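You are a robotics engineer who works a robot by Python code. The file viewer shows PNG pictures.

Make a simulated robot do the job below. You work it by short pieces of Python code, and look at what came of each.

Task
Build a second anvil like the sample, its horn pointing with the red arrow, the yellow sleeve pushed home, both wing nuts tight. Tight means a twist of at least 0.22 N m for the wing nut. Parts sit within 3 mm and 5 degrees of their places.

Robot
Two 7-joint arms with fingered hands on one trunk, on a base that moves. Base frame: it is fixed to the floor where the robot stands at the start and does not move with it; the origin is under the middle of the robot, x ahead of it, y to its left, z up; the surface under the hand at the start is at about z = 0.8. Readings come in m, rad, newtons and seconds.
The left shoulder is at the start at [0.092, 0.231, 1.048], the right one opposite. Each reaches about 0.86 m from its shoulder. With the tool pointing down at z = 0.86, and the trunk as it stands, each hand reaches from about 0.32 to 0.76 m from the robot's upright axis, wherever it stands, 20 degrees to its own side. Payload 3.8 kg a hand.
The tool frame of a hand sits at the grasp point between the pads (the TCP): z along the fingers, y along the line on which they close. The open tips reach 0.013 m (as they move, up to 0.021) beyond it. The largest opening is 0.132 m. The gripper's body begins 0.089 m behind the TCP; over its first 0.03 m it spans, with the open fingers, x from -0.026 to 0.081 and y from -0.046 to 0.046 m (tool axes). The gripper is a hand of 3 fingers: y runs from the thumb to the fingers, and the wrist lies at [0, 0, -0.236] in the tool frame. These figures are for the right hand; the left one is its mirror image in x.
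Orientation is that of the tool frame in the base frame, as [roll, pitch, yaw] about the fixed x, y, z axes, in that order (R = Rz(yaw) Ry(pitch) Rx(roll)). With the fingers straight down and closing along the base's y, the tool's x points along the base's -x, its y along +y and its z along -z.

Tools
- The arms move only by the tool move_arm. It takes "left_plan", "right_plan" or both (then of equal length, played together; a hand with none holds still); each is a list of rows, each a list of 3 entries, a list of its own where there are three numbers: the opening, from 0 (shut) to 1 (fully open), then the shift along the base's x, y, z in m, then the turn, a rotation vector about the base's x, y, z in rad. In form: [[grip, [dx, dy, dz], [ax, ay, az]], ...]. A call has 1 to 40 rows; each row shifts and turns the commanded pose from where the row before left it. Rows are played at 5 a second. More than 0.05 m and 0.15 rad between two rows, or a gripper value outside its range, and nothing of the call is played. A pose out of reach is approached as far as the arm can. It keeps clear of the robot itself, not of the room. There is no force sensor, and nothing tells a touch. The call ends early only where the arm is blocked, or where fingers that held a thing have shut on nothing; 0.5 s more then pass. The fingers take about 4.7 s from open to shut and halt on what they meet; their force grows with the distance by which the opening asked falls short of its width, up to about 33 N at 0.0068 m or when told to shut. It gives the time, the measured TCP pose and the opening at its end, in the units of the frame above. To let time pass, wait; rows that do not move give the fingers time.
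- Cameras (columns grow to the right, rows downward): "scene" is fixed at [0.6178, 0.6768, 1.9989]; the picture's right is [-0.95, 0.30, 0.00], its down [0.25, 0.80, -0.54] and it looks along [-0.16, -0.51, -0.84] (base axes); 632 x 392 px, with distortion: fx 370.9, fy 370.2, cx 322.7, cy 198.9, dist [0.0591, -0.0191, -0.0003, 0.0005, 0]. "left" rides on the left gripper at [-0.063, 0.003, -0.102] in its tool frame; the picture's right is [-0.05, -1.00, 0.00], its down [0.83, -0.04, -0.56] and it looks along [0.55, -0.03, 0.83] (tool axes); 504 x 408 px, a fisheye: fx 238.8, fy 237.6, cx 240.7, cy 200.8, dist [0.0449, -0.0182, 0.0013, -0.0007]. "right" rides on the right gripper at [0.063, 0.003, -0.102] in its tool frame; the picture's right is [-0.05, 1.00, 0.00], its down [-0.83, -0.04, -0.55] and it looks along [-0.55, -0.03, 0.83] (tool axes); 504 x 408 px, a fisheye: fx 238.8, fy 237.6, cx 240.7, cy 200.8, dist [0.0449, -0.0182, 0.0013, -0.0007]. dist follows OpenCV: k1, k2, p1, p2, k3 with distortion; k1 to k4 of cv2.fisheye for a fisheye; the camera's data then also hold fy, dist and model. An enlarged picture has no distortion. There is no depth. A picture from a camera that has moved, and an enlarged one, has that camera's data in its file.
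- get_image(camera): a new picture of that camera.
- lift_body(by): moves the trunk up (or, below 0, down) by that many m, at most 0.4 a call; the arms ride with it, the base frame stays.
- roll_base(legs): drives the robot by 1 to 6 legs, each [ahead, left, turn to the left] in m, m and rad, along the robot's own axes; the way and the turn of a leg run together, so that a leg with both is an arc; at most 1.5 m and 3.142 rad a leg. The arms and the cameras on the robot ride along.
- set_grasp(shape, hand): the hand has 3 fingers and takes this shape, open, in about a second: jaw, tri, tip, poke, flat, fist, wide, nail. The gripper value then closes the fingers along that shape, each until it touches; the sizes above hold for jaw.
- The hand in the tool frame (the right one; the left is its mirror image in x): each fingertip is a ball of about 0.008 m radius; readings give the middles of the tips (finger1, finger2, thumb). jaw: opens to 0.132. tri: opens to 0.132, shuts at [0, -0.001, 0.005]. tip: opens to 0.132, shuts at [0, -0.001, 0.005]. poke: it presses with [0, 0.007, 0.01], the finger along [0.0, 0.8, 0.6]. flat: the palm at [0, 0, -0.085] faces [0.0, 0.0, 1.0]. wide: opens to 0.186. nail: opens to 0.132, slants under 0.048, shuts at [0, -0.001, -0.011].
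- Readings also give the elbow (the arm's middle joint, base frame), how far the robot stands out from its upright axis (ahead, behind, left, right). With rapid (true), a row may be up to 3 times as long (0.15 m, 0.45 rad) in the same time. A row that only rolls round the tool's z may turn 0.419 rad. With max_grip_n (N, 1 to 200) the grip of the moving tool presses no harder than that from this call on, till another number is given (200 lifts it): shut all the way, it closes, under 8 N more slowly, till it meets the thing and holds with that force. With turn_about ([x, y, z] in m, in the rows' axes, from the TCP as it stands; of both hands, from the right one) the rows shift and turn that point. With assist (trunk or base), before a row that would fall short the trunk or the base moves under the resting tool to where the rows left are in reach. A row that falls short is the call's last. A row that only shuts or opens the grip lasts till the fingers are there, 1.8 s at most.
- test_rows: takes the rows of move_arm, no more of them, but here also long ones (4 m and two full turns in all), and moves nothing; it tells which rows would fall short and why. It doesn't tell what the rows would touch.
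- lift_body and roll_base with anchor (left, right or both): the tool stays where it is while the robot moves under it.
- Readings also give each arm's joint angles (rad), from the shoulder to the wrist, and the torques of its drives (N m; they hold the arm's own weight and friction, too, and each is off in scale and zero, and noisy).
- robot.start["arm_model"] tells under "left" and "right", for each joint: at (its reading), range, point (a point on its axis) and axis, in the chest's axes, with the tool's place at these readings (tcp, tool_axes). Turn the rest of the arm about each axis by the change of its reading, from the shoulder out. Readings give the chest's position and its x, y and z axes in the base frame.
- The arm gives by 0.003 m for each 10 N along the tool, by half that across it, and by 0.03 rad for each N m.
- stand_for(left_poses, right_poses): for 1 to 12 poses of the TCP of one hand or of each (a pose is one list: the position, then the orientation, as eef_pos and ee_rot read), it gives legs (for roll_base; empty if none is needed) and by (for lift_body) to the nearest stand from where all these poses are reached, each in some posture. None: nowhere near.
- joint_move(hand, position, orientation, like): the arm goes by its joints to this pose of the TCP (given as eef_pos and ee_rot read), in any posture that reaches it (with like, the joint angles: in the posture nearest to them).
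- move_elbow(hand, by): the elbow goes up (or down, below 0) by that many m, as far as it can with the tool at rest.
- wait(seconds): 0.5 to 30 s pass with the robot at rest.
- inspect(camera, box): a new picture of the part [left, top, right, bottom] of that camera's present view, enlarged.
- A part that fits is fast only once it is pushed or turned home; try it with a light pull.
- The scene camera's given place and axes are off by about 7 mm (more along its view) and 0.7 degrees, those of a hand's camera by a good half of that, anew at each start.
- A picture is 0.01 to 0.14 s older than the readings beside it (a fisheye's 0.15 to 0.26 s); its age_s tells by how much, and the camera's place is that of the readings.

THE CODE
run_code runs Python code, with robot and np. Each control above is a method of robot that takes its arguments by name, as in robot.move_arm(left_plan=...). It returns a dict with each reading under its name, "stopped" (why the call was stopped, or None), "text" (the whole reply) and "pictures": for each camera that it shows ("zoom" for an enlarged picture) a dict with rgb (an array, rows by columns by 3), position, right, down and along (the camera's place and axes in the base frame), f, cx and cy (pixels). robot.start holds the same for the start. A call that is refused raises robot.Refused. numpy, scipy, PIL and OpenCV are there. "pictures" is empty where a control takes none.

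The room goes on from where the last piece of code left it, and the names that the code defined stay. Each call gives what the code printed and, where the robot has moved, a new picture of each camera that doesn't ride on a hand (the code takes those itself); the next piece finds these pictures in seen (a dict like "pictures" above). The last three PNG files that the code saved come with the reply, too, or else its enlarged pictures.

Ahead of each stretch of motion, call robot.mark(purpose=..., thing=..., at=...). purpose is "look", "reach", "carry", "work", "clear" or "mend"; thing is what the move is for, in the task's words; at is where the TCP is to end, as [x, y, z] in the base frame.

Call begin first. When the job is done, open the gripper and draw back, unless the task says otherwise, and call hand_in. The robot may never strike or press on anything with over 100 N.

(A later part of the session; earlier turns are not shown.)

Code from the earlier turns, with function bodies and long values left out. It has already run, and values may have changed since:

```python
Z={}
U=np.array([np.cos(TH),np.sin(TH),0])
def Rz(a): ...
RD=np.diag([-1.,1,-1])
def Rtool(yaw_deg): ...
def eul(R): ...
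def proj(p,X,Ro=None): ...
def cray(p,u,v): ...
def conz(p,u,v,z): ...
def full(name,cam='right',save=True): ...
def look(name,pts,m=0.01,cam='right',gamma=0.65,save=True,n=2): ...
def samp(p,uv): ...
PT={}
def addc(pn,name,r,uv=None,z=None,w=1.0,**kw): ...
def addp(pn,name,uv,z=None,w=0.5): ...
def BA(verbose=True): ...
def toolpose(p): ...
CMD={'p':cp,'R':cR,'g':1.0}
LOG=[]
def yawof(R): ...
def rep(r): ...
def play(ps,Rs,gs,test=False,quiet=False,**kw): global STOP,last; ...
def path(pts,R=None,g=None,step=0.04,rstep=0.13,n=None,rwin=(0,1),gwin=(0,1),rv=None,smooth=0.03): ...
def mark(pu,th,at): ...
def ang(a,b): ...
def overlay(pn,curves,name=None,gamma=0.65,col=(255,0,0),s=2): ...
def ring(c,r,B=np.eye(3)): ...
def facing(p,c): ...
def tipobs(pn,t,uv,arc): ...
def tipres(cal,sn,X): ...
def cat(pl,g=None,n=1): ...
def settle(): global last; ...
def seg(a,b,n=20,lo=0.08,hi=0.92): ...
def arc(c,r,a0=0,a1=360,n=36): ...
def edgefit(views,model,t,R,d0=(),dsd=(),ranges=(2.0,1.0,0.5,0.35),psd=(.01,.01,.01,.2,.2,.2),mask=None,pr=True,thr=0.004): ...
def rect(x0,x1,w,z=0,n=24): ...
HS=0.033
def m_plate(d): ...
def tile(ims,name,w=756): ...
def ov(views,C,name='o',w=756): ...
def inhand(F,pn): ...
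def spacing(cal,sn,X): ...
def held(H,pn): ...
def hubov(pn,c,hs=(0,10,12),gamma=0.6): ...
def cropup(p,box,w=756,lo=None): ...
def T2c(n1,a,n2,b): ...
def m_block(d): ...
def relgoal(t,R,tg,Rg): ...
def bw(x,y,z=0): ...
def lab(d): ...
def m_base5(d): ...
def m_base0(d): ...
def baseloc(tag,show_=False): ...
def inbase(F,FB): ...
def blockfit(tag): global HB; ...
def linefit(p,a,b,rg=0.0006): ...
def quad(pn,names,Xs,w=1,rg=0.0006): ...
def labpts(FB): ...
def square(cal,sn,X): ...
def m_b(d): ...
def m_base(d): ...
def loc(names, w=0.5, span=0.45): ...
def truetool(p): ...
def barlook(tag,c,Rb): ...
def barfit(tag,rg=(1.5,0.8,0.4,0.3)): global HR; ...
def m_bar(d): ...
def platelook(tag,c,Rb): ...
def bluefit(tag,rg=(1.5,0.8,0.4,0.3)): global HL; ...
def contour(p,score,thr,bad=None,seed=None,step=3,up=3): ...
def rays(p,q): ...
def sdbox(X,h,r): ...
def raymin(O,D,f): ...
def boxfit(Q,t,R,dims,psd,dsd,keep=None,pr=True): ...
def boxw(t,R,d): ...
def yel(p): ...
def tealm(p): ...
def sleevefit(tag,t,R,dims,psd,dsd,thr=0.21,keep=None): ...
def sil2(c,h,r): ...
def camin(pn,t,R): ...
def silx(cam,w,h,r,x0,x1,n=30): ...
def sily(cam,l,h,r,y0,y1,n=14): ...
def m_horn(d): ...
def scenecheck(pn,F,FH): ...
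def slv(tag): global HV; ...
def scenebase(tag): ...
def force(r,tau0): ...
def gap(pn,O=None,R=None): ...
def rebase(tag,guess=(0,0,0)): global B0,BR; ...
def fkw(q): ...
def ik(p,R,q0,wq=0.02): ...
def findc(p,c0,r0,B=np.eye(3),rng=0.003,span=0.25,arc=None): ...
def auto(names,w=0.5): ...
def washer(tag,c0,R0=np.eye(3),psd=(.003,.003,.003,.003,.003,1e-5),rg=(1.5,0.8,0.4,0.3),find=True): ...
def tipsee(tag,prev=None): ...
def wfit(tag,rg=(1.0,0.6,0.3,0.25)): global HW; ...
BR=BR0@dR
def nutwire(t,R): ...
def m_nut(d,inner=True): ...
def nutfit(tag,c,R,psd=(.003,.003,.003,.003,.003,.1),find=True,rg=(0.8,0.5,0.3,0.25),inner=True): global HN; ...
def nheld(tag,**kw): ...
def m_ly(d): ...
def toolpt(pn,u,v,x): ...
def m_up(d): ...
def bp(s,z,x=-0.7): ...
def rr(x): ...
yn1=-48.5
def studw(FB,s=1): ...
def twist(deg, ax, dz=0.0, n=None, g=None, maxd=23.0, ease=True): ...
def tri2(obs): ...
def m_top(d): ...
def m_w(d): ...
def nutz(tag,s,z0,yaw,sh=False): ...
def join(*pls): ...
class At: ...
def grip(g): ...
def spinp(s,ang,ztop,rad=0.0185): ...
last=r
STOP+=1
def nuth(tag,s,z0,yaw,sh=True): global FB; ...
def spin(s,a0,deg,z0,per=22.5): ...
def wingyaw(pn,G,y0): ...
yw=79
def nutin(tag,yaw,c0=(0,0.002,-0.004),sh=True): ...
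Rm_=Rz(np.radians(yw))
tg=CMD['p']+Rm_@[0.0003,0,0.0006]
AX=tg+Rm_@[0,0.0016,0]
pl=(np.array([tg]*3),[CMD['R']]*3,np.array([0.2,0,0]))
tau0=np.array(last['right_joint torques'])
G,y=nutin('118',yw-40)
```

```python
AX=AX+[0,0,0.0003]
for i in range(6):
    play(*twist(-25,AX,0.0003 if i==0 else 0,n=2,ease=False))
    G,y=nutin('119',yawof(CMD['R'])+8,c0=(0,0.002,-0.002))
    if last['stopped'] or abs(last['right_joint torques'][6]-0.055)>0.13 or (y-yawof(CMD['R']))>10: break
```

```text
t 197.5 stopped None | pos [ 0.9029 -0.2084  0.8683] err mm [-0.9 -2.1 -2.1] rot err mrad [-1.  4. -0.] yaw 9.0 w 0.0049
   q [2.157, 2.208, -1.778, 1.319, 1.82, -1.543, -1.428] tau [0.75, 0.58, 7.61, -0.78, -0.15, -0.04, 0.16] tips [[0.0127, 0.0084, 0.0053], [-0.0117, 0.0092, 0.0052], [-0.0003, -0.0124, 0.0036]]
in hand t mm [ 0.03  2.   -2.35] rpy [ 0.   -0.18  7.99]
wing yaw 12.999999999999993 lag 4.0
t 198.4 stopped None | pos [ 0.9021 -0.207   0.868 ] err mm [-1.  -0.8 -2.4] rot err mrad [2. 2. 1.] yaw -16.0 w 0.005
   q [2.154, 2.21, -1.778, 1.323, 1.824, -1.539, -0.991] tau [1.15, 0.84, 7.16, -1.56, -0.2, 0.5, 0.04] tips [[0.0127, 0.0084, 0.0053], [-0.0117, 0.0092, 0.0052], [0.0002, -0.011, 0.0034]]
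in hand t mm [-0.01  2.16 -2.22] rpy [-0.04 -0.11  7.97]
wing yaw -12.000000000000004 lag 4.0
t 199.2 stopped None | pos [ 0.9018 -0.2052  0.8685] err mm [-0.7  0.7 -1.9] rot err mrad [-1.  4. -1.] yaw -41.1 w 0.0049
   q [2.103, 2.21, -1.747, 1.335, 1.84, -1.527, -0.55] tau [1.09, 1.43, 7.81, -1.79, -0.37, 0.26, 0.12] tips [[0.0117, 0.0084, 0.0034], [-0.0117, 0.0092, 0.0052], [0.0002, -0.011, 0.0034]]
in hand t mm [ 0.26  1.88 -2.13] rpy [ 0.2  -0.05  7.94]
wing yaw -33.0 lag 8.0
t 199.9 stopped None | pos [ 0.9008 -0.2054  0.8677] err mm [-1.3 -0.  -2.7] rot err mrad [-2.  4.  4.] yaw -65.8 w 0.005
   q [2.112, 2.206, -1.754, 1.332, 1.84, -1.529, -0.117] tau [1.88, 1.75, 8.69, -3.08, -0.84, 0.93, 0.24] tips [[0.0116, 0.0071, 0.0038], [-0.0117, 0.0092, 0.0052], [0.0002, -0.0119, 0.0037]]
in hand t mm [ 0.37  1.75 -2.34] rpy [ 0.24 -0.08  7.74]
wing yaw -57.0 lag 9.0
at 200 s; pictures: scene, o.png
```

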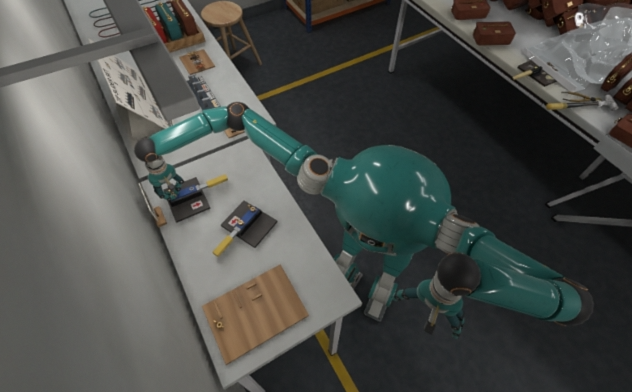

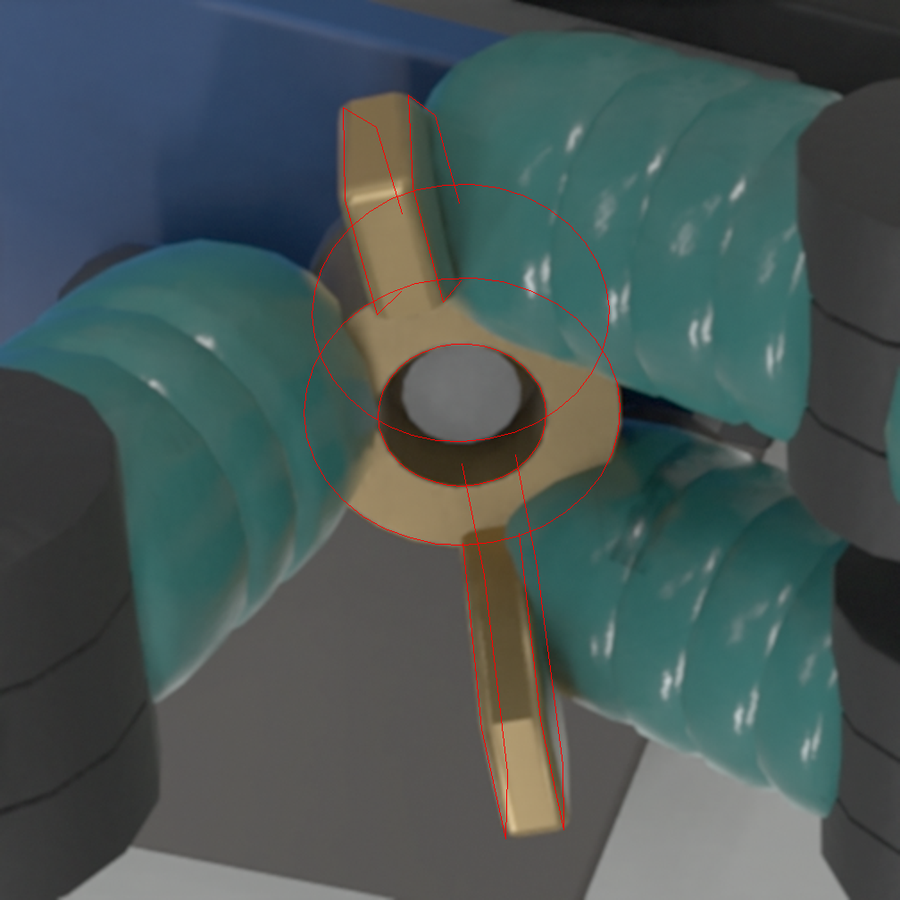

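```python
for i in range(4):
    r=robot.get_image(camera='scene');print({k:v for k,v in r.items() if k in('clock','right_joint torques')},r['text'][:200])
G=nutz('119',1,0.0502,-57,True)
print([ (s_,r_['right_joint torques'][6]) for s_,c_,r_ in LOG[-40:]])
```

```text
{} taken
{} taken
{} taken
{} taken
nut top (scene) [32.97 -0.   50.12]
[(50, -0.02), (51, 0.04), (52, 0.1), (53, 0.05), (54, 0.02), (55, 0.04), (56, 0.08), (57, 0.0), (58, 0.03), (59, 0.03), (60, 0.0), (62, -0.03), (63, -0.02), (64, -0.01), (65, 0.08), (66, 0.03), (67, 0.02), (68, 0.06), (69, -0.08), (71, 0.1), (72, 0.12), (73, 0.07), (74, 0.05), (75, 0.11), (76, 0.02), (77, 0.1), (78, 0.08), (79, 0.0), (81, 0.03), (82, 0.0), (83, 0.07), (84, -0.03), (85, 0.09), (86, 0.05), (87, 0.01), (88, -0.02), (89, 0.16), (90, 0.04), (91, 0.12), (92, 0.24)]
at 200 s; pictures: sn119.png
```

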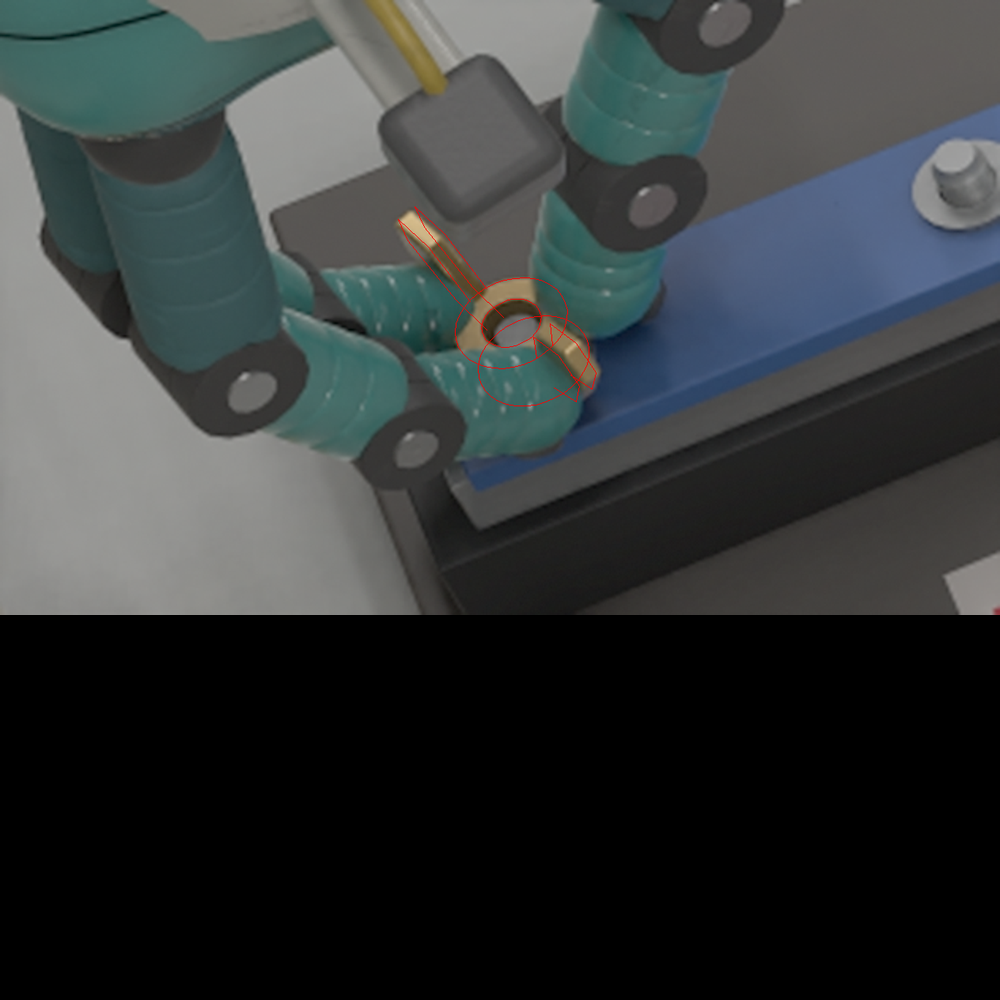

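```python
play(*twist(-15,AX,n=2,ease=False))
G,y=nutin('120',yawof(CMD['R'])+12,c0=(0,0.002,-0.002));rebase('120')
```

```text
t 200.6 stopped None | pos [ 0.9012 -0.204   0.8685] err mm [-0.8  1.  -1.9] rot err mrad [-1.  4.  0.] yaw -81.0 w 0.005
   q [2.082, 2.204, -1.738, 1.332, 1.852, -1.52, 0.147] tau [1.78, 3.43, 8.19, -2.39, -0.62, 0.66, 0.24] tips [[0.0116, 0.0071, 0.0038], [-0.0119, 0.0109, 0.0045], [0.0002, -0.0119, 0.0037]]
in hand t mm [ 0.39  1.75 -2.26] rpy [ 0.3  -0.03 11.89]
wing yaw -70.0 lag 11.0
base now [ 4.11 -0.07  0.  ] 0.0967240825501774
at 201 s; pictures: scene, o.png
```

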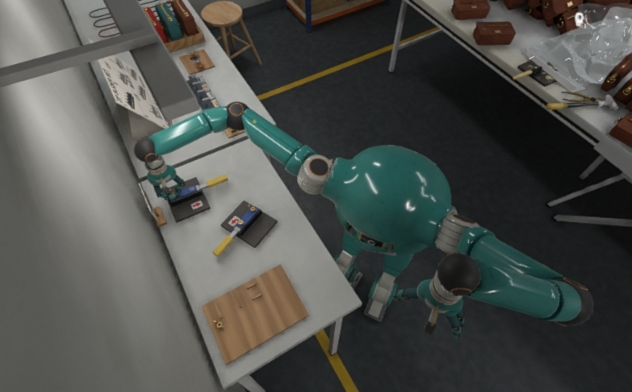

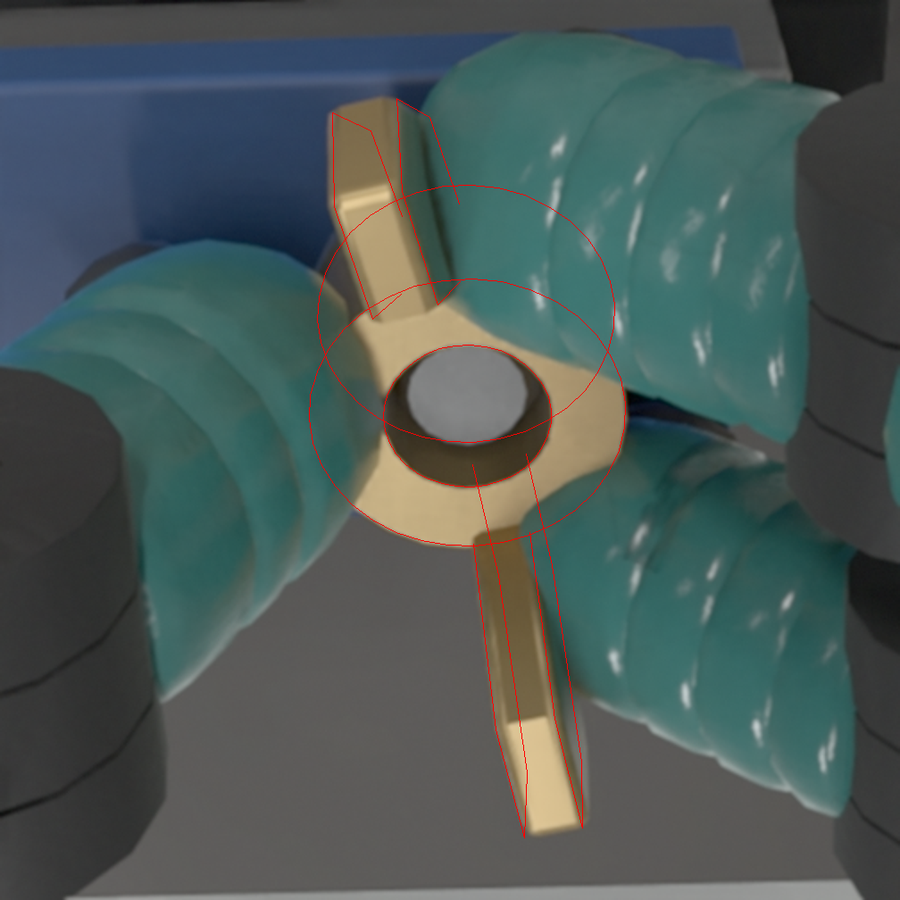

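```python
play(*twist(-20,AX,n=2,ease=False))
G,y=nutin('121',yawof(CMD['R'])+15,c0=(0,0.002,-0.002));rebase('121')
```

```text
t 201.3 stopped None | pos [ 0.9023 -0.2037  0.8686] err mm [ 0.3  0.7 -1.8] rot err mrad [3. 4. 6.] yaw -100.6 w 0.0051
   q [2.101, 2.208, -1.745, 1.337, 1.843, -1.524, 0.496] tau [0.45, 3.36, 7.46, -2.65, -0.57, 0.0, 0.36] tips [[0.0122, 0.0055, 0.0041], [-0.0119, 0.0129, 0.0054], [0.0004, -0.01, 0.0044]]
in hand t mm [ 0.83  1.74 -2.47] rpy [ 0.18 -0.1  14.74]
wing yaw -85.0 lag 16.0
base now [ 4.11 -0.06  0.  ] 0.09807520955885805
at 201 s; pictures: scene, o.png
```

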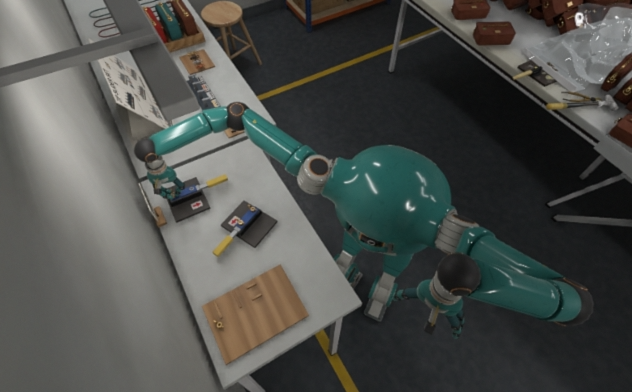

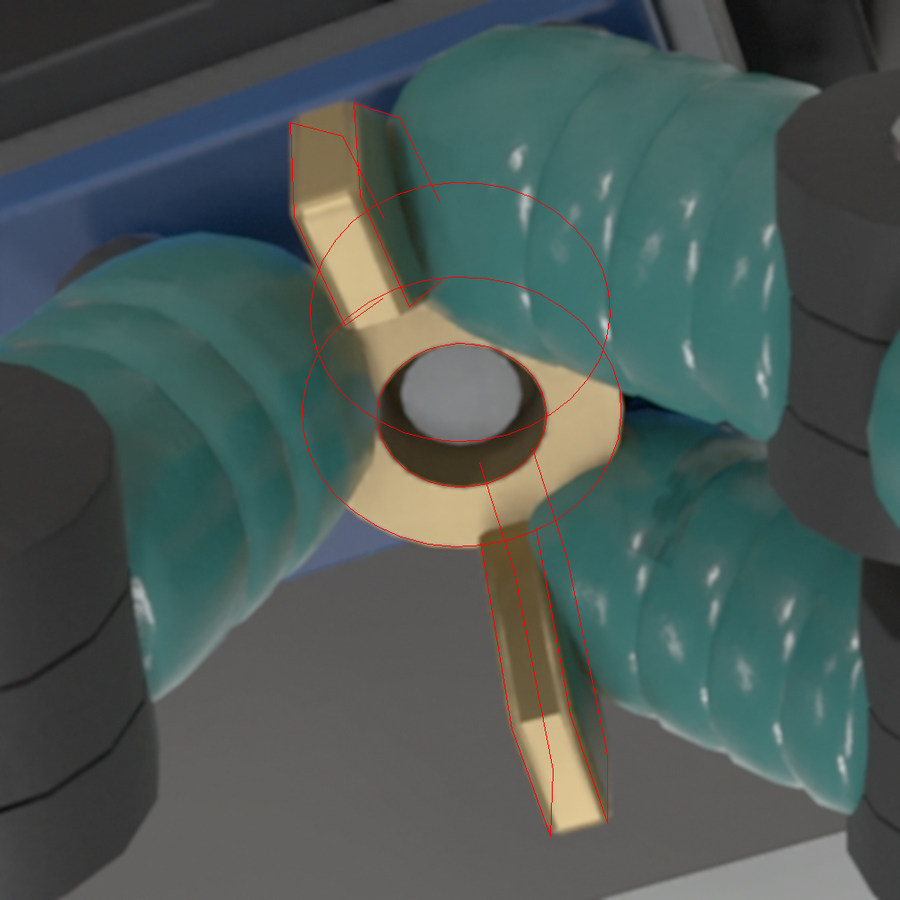

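```python
play(*twist(-15,AX,n=2,ease=False))
G,y=nutin('122',yawof(CMD['R'])+20,c0=(0,0.002,-0.002));rebase('122');G=nutz('122',1,0.05,y,True)
```

```text
t 202.0 stopped None | pos [ 0.9016 -0.2013  0.8688] err mm [-0.5  2.7 -1.6] rot err mrad [ 3. -1.  7.] yaw -115.6 w 0.0054
   q [2.072, 2.208, -1.728, 1.34, 1.855, -1.511, 0.754] tau [0.66, 3.61, 6.78, -2.62, -0.57, -0.23, 0.43] tips [[0.0116, 0.0051, 0.0034], [-0.0119, 0.0129, 0.0054], [0.0004, -0.01, 0.0044]]
in hand t mm [ 1.35  1.73 -2.82] rpy [-0.07 -0.1  19.5 ]
wing yaw -95.00000000000001 lag 21.0
base now [ 4.1  -0.07  0.  ] 0.09116705311429653
nut top (scene) [33.01  0.   49.98]
at 202 s; pictures: scene, o.png, sn122.png
```

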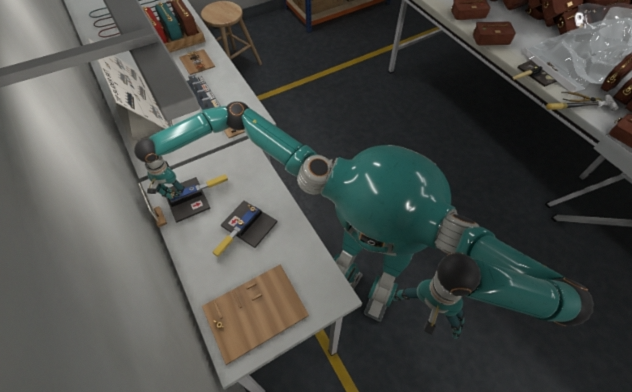

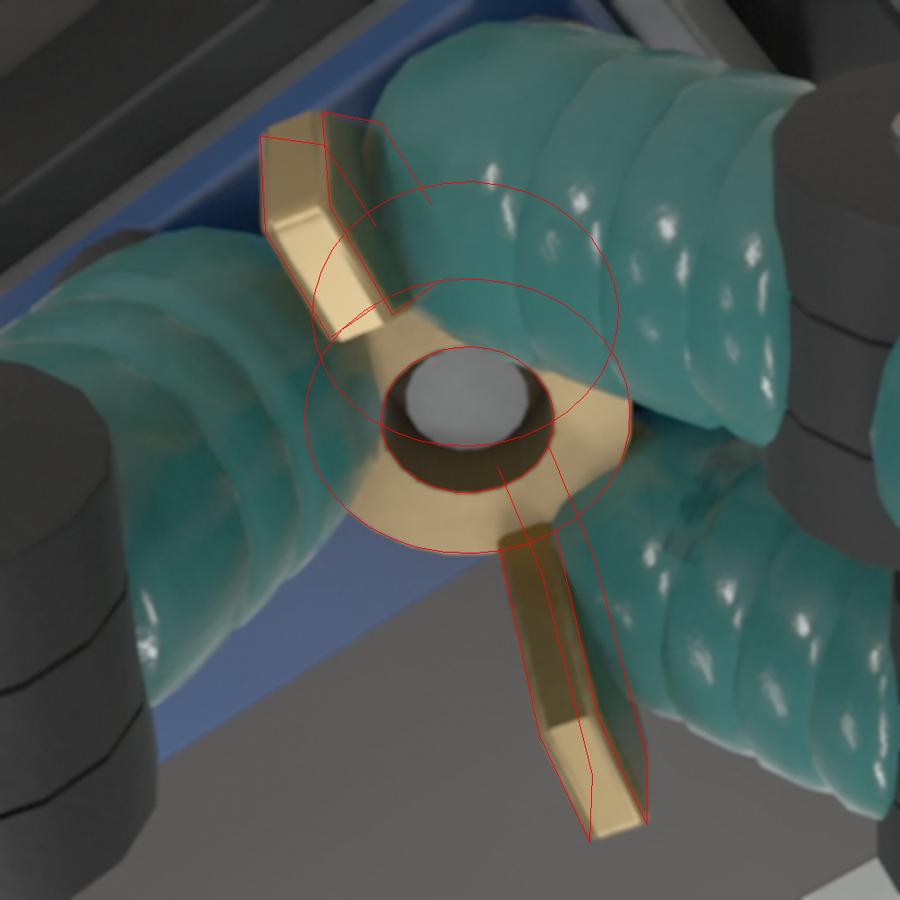

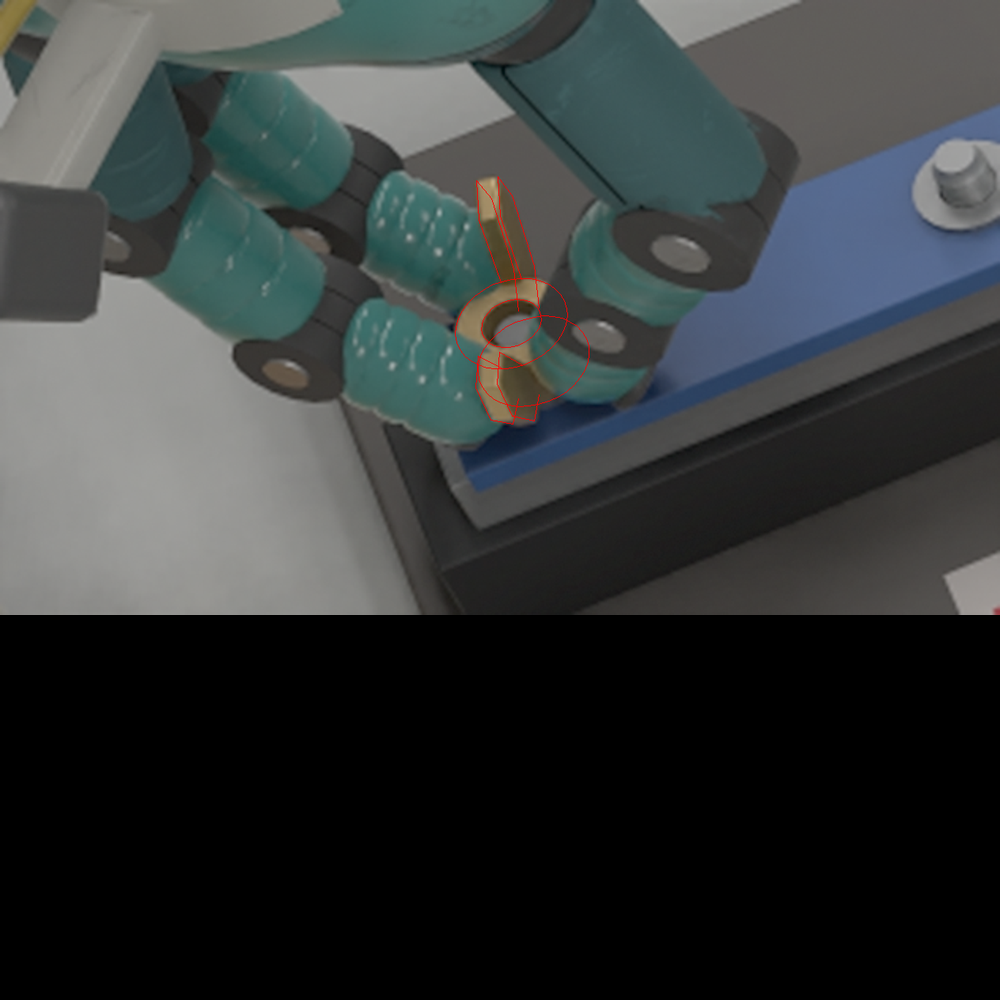

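```python
w1=np.array([0.862,-0.15,0.912])
mark('clear','wing nut',w1)
pl=grip(0.17)
with At(pl): pl=join(pl,path([CMD['p']+[0,0,0.036],w1],R=Rtool(-102),step=0.022,rwin=(0.35,1),smooth=0.015))
play(*pl)
G=nutz('123',1,0.05,-95,True)
look('n1s2',[PT['n1']],0.03,cam='scene',save=False)
Gs=edgefit(['n1s2'],m_up,np.r_[PT['n1'][:2],0.8193],Rz(np.radians(yn1)),ranges=(2,1,0.6),psd=(.01,.01,1e-5,1e-5,1e-5,.2));ov(['n1s2'],Gs['C'],'o',w=700)
```

```text
t 204.9 stopped None | pos [ 0.861  -0.1502  0.9099] err mm [-1.  -0.2 -2.1] rot err mrad [-2. -3. -4.] yaw -102.2 w 0.0222
   q [2.115, 2.272, -1.573, 1.597, 1.812, -1.651, 0.757] tau [1.49, 1.87, 7.47, -1.15, 0.07, -0.04, -0.04] tips [[0.0127, 0.0205, 0.0057], [-0.012, 0.0193, 0.0054], [-0.0003, -0.0207, 0.0045]]
nut top (scene) [33.69  0.08 47.47]
fit t [0.8205 0.294  0.8193] rpy deg [ -0.    -0.   -47.71] dims [] n 138 med 0.053 mm sd [0.01 0.01 0.01 0.01 0.01 1.87]
at 205 s; pictures: scene, sn123.png, o.png
```

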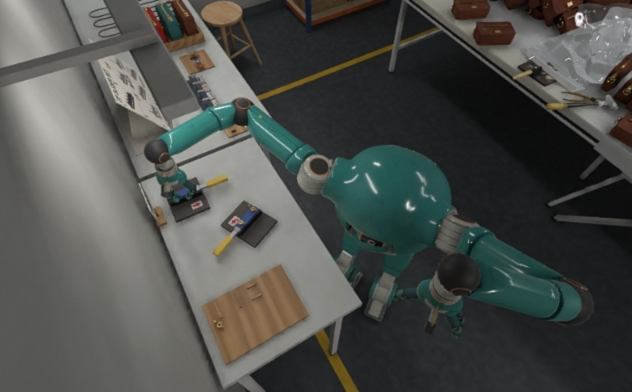

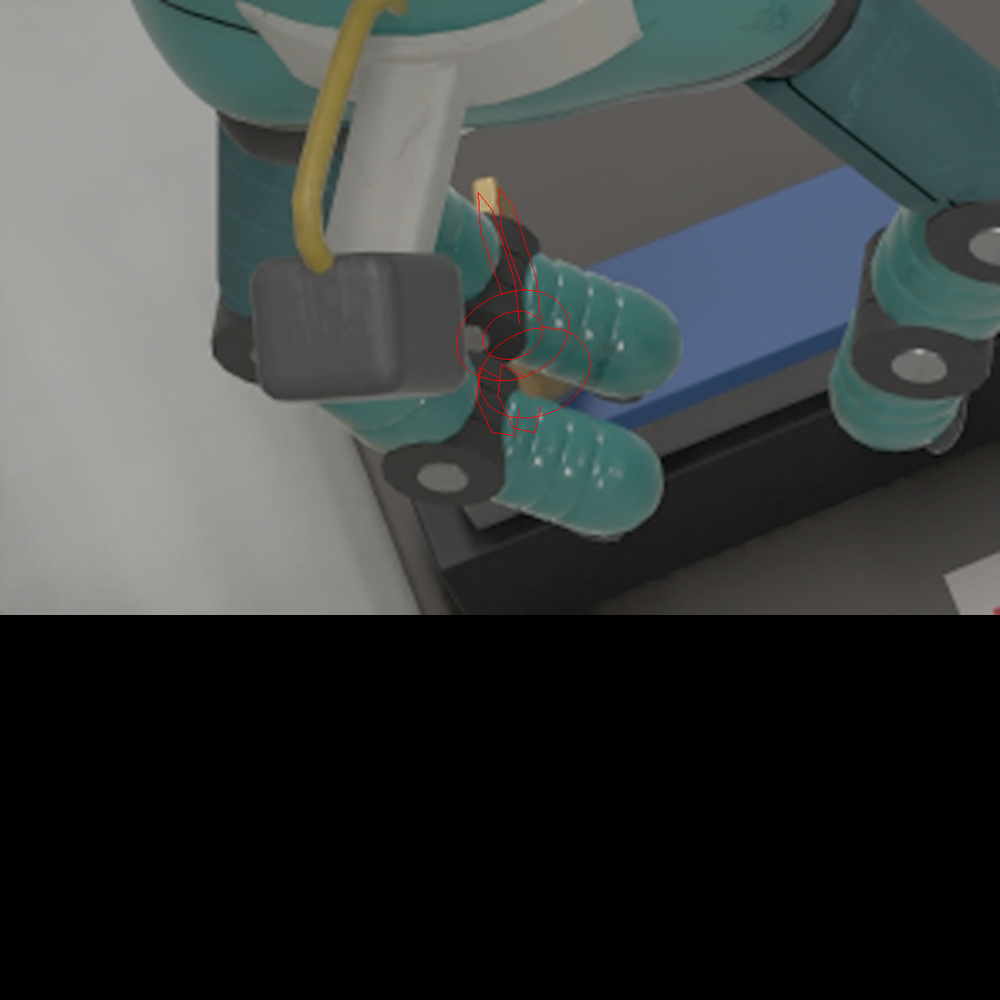

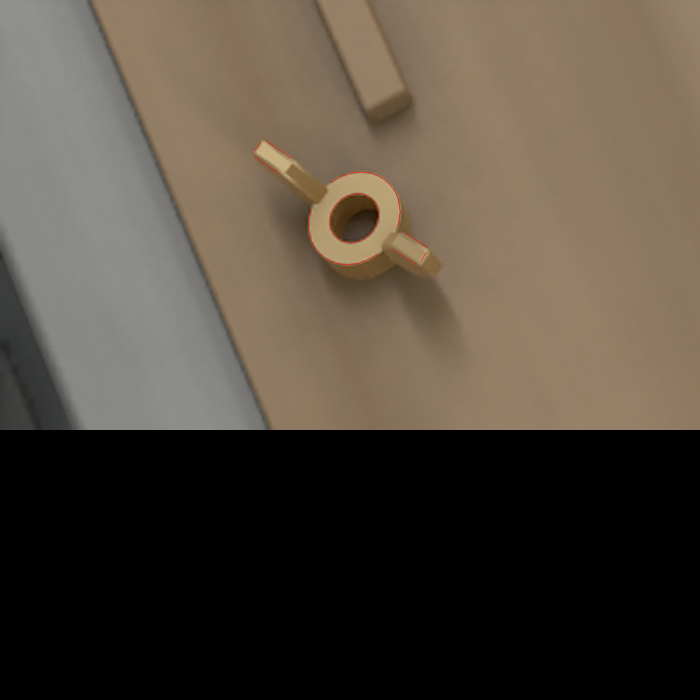

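```python
p=Z['n1s2'];k=p['rgb'].shape[1]/700;n1=Gs['t'].copy()
RC=[conz(p,u_*k,v_*k,0.8173) for u_,v_ in[(366,110),(407,91)]]
for yy in(-55,-58,-61): print(yy,[np.round(Rz(np.radians(yy)).T@(x-n1)*1e3,1) for x in RC])
ym=-58.5
tg=n1+Rz(np.radians(ym))@[0,-0.0025,0];tg[2]=0.8125
mark('reach','wing nut',tg-[0,0,0.007])
r=robot.set_grasp(shape='nail',hand='right');CMD['g']=1.0;last=r;STOP+=1
pl=path([[0.82,0.0,0.915],[0.785,0.19,0.905],tg+[-0.008,-0.012,0.05],tg+[0,0,0.032]],R=Rtool(ym),g=0.15,n=20,gwin=(0,0.01),rwin=(0,0.9))
with At(pl): pl=join(pl,path([tg],n=4))
print(np.round(pl[0]@U,3))
play(*pl,test=True)
play(*cat(pl,n=2),max_grip_n=25)
G,y=nutin('124',-48,c0=(0,0.002,0.0075));full('r124')
G2=nutz('124',1,0.05,-95,True)
```

```text
-55 [array([ 12.9, -14.7,  -2. ]), array([  9.6, -21.5,  -2. ])]
-58 [array([ 13.7, -14. ,  -2. ]), array([ 10.7, -21. ,  -2. ])]
-61 [array([ 14.4, -13.2,  -2. ]), array([ 11.8, -20.4,  -2. ])]
[0.805 0.804 0.803 0.802 0.801 0.8   0.799 0.8   0.801 0.803 0.804 0.805 0.806 0.809 0.817 0.828 0.84  0.851 0.859 0.863 0.863 0.863 0.863 0.863]
24 rows every row is in reach
right fingertips at the last pose, as now bent (base frame): [[0.874, 0.341, 0.805], [0.885, 0.32, 0.805], [0.755, 0.254, 0.806]]
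t 211.2 stopped None | pos [0.8175 0.2923 0.812 ] err mm [-0.9 -0.4 -0.5] rot err mrad [-1.  4.  0.] yaw -58.5 w 0.0205
   q [2.047, 1.234, -1.503, 1.429, 1.754, -1.449, 0.841] tau [15.38, 5.77, 7.48, -0.33, -0.03, 0.04, 0.03] tips [[0.0115, 0.0176, -0.011], [-0.012, 0.0182, -0.0108], [0.0008, -0.0198, -0.0122]]
in hand t mm [-0.66  2.27  7.8 ] rpy [ 0.3   0.05 10.46]
wing yaw -52.0 lag 6.499999999999972
nut top (scene) [33.    0.   50.22]
at 211 s; pictures: scene, o.png, r124.png, sn124.png
```

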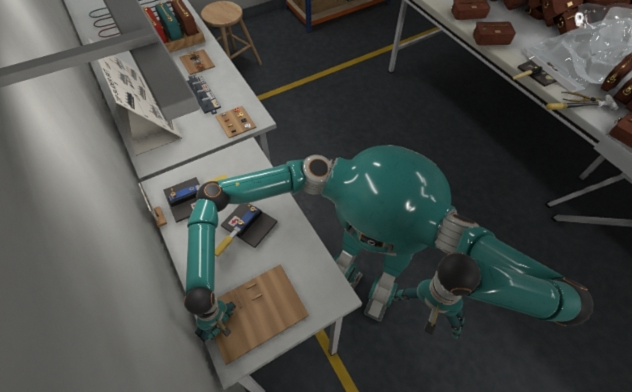

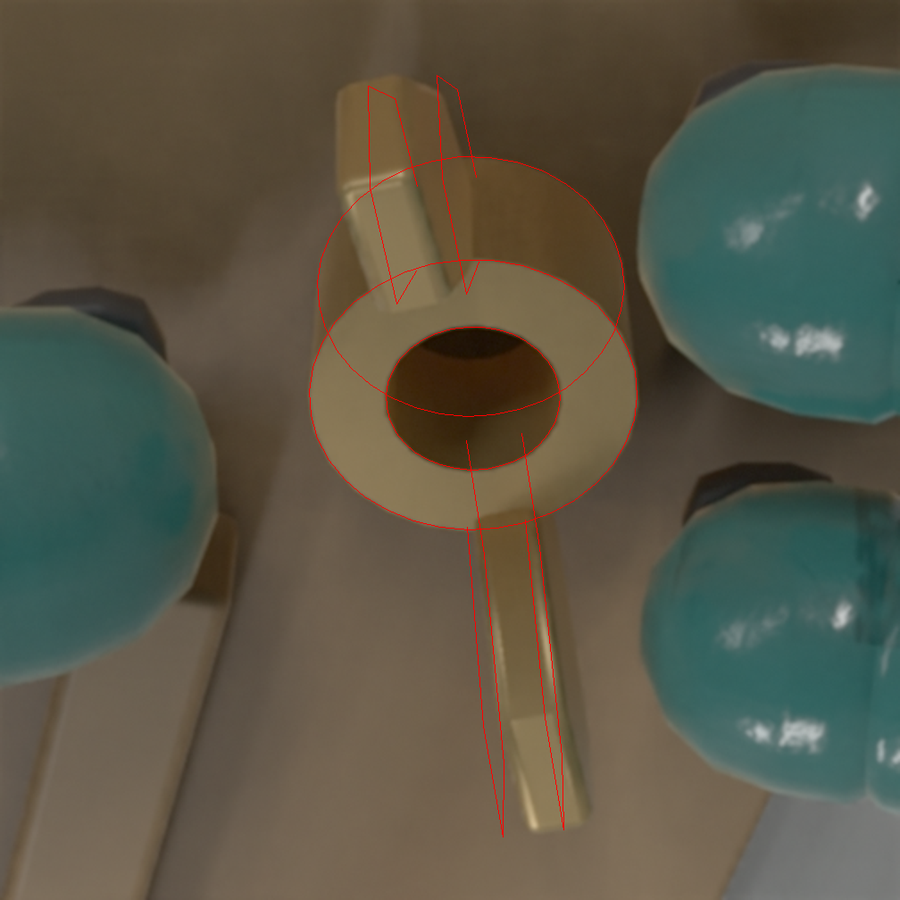

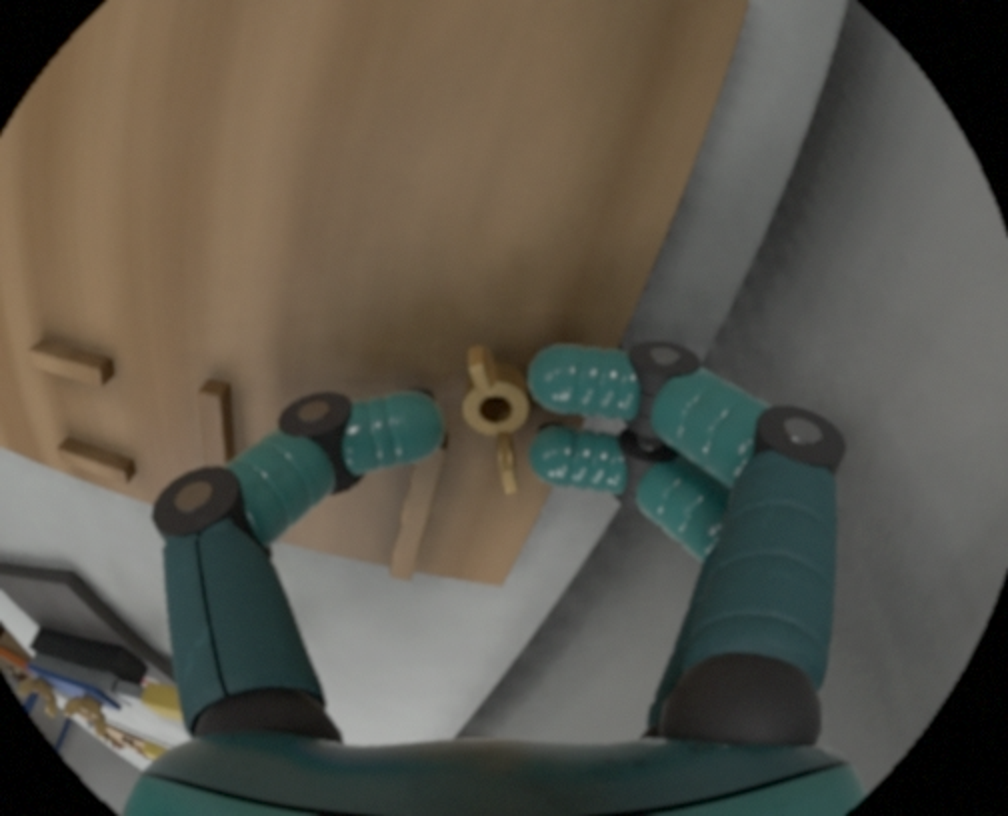

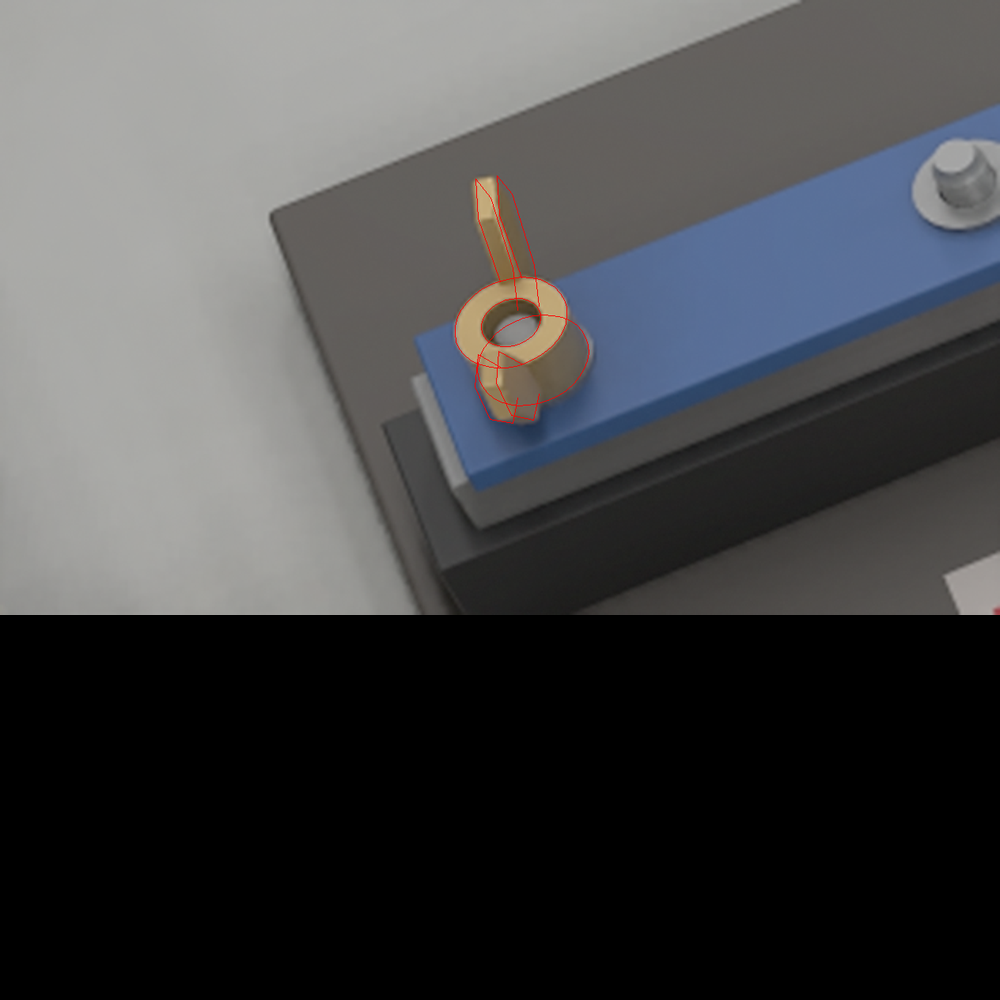

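```python
Rm_=Rz(np.radians(ym));tg=CMD['p']+Rm_@[-0.0007,0.0001,-0.0067]
mark('reach','wing nut',tg)
pl=cat(path([tg],n=3),n=1);pl=cat(pl,g=0.0,n=1);pl=cat(pl,n=3)
play(*pl,max_grip_n=5)
HN=(RD@np.array([-0.0003,0.0016,0.0144]),RD@Rz(np.radians(4)))
def nheld2(tag):
    global HN
    full('r'+tag,save=False);c,R=held(HN,'r'+tag);pn='nu'+tag
    p=look(pn,[c+R@[s*0.018,0,0.008] for s in(-1,1)],0.006,save=False,n=3)
    s,q,c,r,e=findc(p,c,0.00425,span=0.3,B=R)
    F=edgefit([pn],lambda d:m_nut([0.00427,0.0016])[:6],c,R,ranges=(0.8,0.5,0.3,0.25),psd=(.003,.003,.003,.1,.1,1e-4));ov([pn],nutwire(F['t'],F['R']),w=900);HN=inhand(F,pn);return F
F=nheld2('125')
```

```text
t 213.5 stopped None | pos [0.8174 0.2925 0.8045] err mm [-0.7 -0.8 -1.3] rot err mrad [-1.  4.  0.] yaw -58.5 w 0.0078
   q [2.035, 1.23, -1.504, 1.429, 1.747, -1.436, 0.843] tau [14.87, 6.08, 7.6, -0.37, 0.06, 0.14, 0.03] tips [[0.012, 0.01, -0.0106], [-0.0123, 0.0112, -0.0117], [0.0, -0.0138, -0.0128]]
fit t [0.82   0.2944 0.8193] rpy deg [ -2.52   1.15 -54.59] dims [] n 99 med 0.017 mm sd [0.11 0.02 0.15 4.32 2.62 0.1 ]
in hand t mm [-0.26  1.96 14.91] rpy [-2.28  1.17  3.98]
at 214 s; pictures: scene, o.png
```

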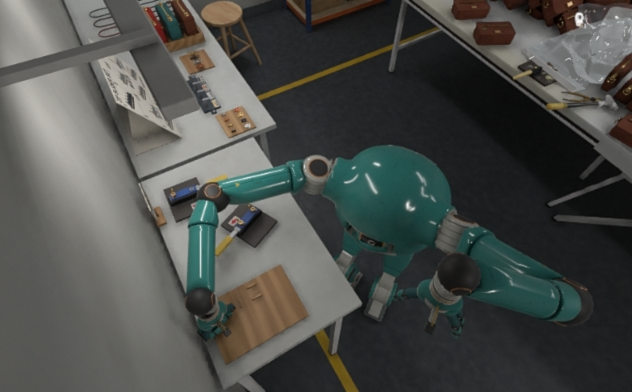

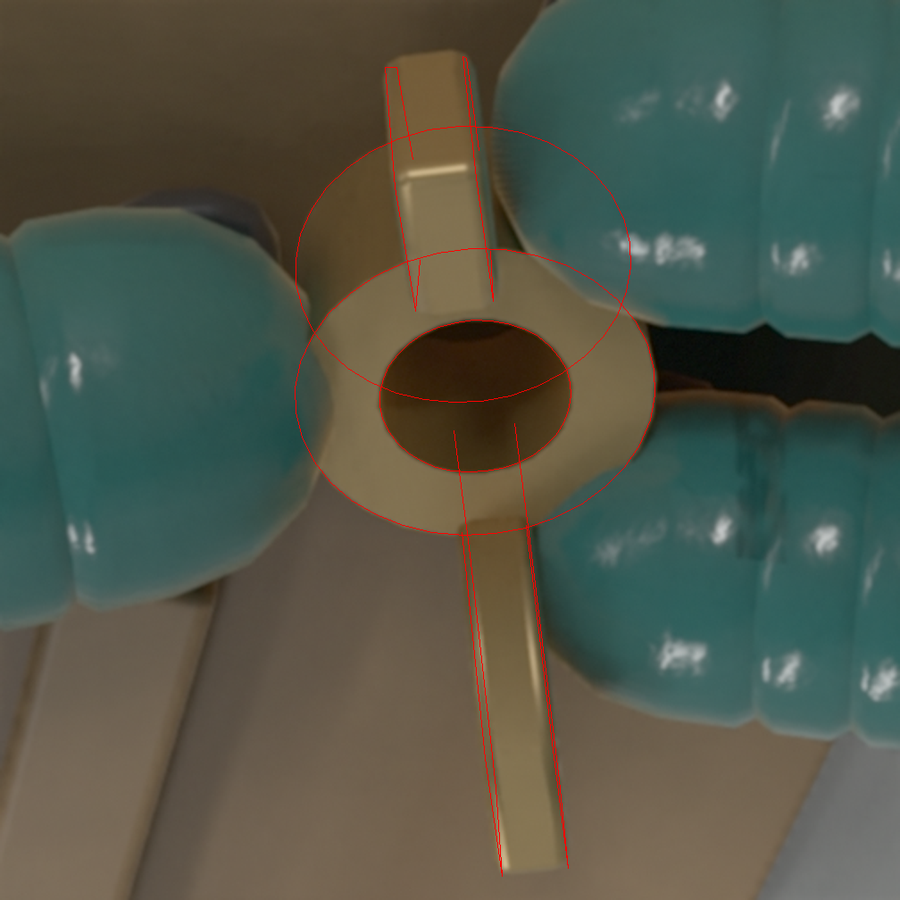

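```python
mark('carry','wing nut',bw(-HS,-0.0013,0.0425))
play(*path([CMD['p']+[0,0,0.012]],n=5))
F=nheld2('126');h=RD@HN[0];e=np.degrees(eul(RD@HN[1]))
if not last['stopped'] and h[2]>0.0135 and abs(e[0])<4.5 and abs(e[1])<3:
    y0=24.0
    bot=RD@(HN[0]+HN[1]@[0,0,-0.01])
    tg=bw(-HS,0,0.055)-Rz(np.radians(y0))@bot
    pl=path([CMD['p']+[-0.003,0,0.035],[0.80,0.18,0.905],[0.83,-0.07,0.908],tg+[0,0,0.038],tg],R=Rtool(y0),step=0.038,rwin=(0.12,0.85))
    play(*cat(pl,n=2))
    F=nheld2('127');FB=baseloc('b127');inbase(F,FB);full('r127')
    print('bottom',np.round(FB['R'].T@(F['t']+F['R']@[0,0,-0.01]-FB['t'])*1e3,2))
    overlay('nu127',studw(FB,-1),'chk')
```

```text
t 214.8 stopped None | pos [0.8172 0.2927 0.8165] err mm [-0.9 -0.6 -1.3] rot err mrad [1. 5. 0.] yaw -58.5 w 0.0077
   q [2.077, 1.236, -1.527, 1.428, 1.77, -1.449, 0.84] tau [15.37, 5.87, 7.79, -0.61, -0.03, 0.03, -0.01] tips [[0.012, 0.01, -0.0106], [-0.0123, 0.0112, -0.0117], [0.0, -0.0138, -0.0128]]
fit t [0.8202 0.2944 0.831 ] rpy deg [ -2.63   0.82 -54.49] dims [] n 93 med 0.018 mm sd [0.11 0.02 0.15 4.33 2.62 0.1 ]
in hand t mm [-0.11  1.74 14.75] rpy [-2.48  0.87  3.99]
t 219.1 stopped None | pos [ 0.8392 -0.2191  0.8636] err mm [ 0.   0.3 -1.6] rot err mrad [-6. -4.  5.] yaw 24.3 w 0.0076
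   q [2.101, 2.419, -1.723, 1.616, 1.796, -1.524, -1.611] tau [-1.5, 1.24, 7.44, -1.32, -0.02, -0.03, 0.06] tips [[0.012, 0.01, -0.0106], [-0.0123, 0.0112, -0.0117], [-0.0001, -0.0144, -0.0115]]
fit t [ 0.8374 -0.2174  0.878 ] rpy deg [ 1.05 -0.71 28.39] dims [] n 96 med 0.021 mm sd [0.12 0.02 0.16 4.31 2.65 0.1 ]
in hand t mm [-0.21  1.31 14.52] rpy [ 1.38 -0.67  4.  ]
fit t [ 0.8698 -0.2105  0.8159] rpy deg [-0.19 -0.03 11.66] dims [] n 68 med 0.019 mm sd [0.05 0.05 0.06 1.11 1.6  0.8 ]
in base mm [-33.08  -0.47  62.14] rpy [ 1.24 -0.74 16.73]
bottom [-33.02  -0.22  52.15]
at 219 s; pictures: scene, o.png, r127.png, chk.png
```

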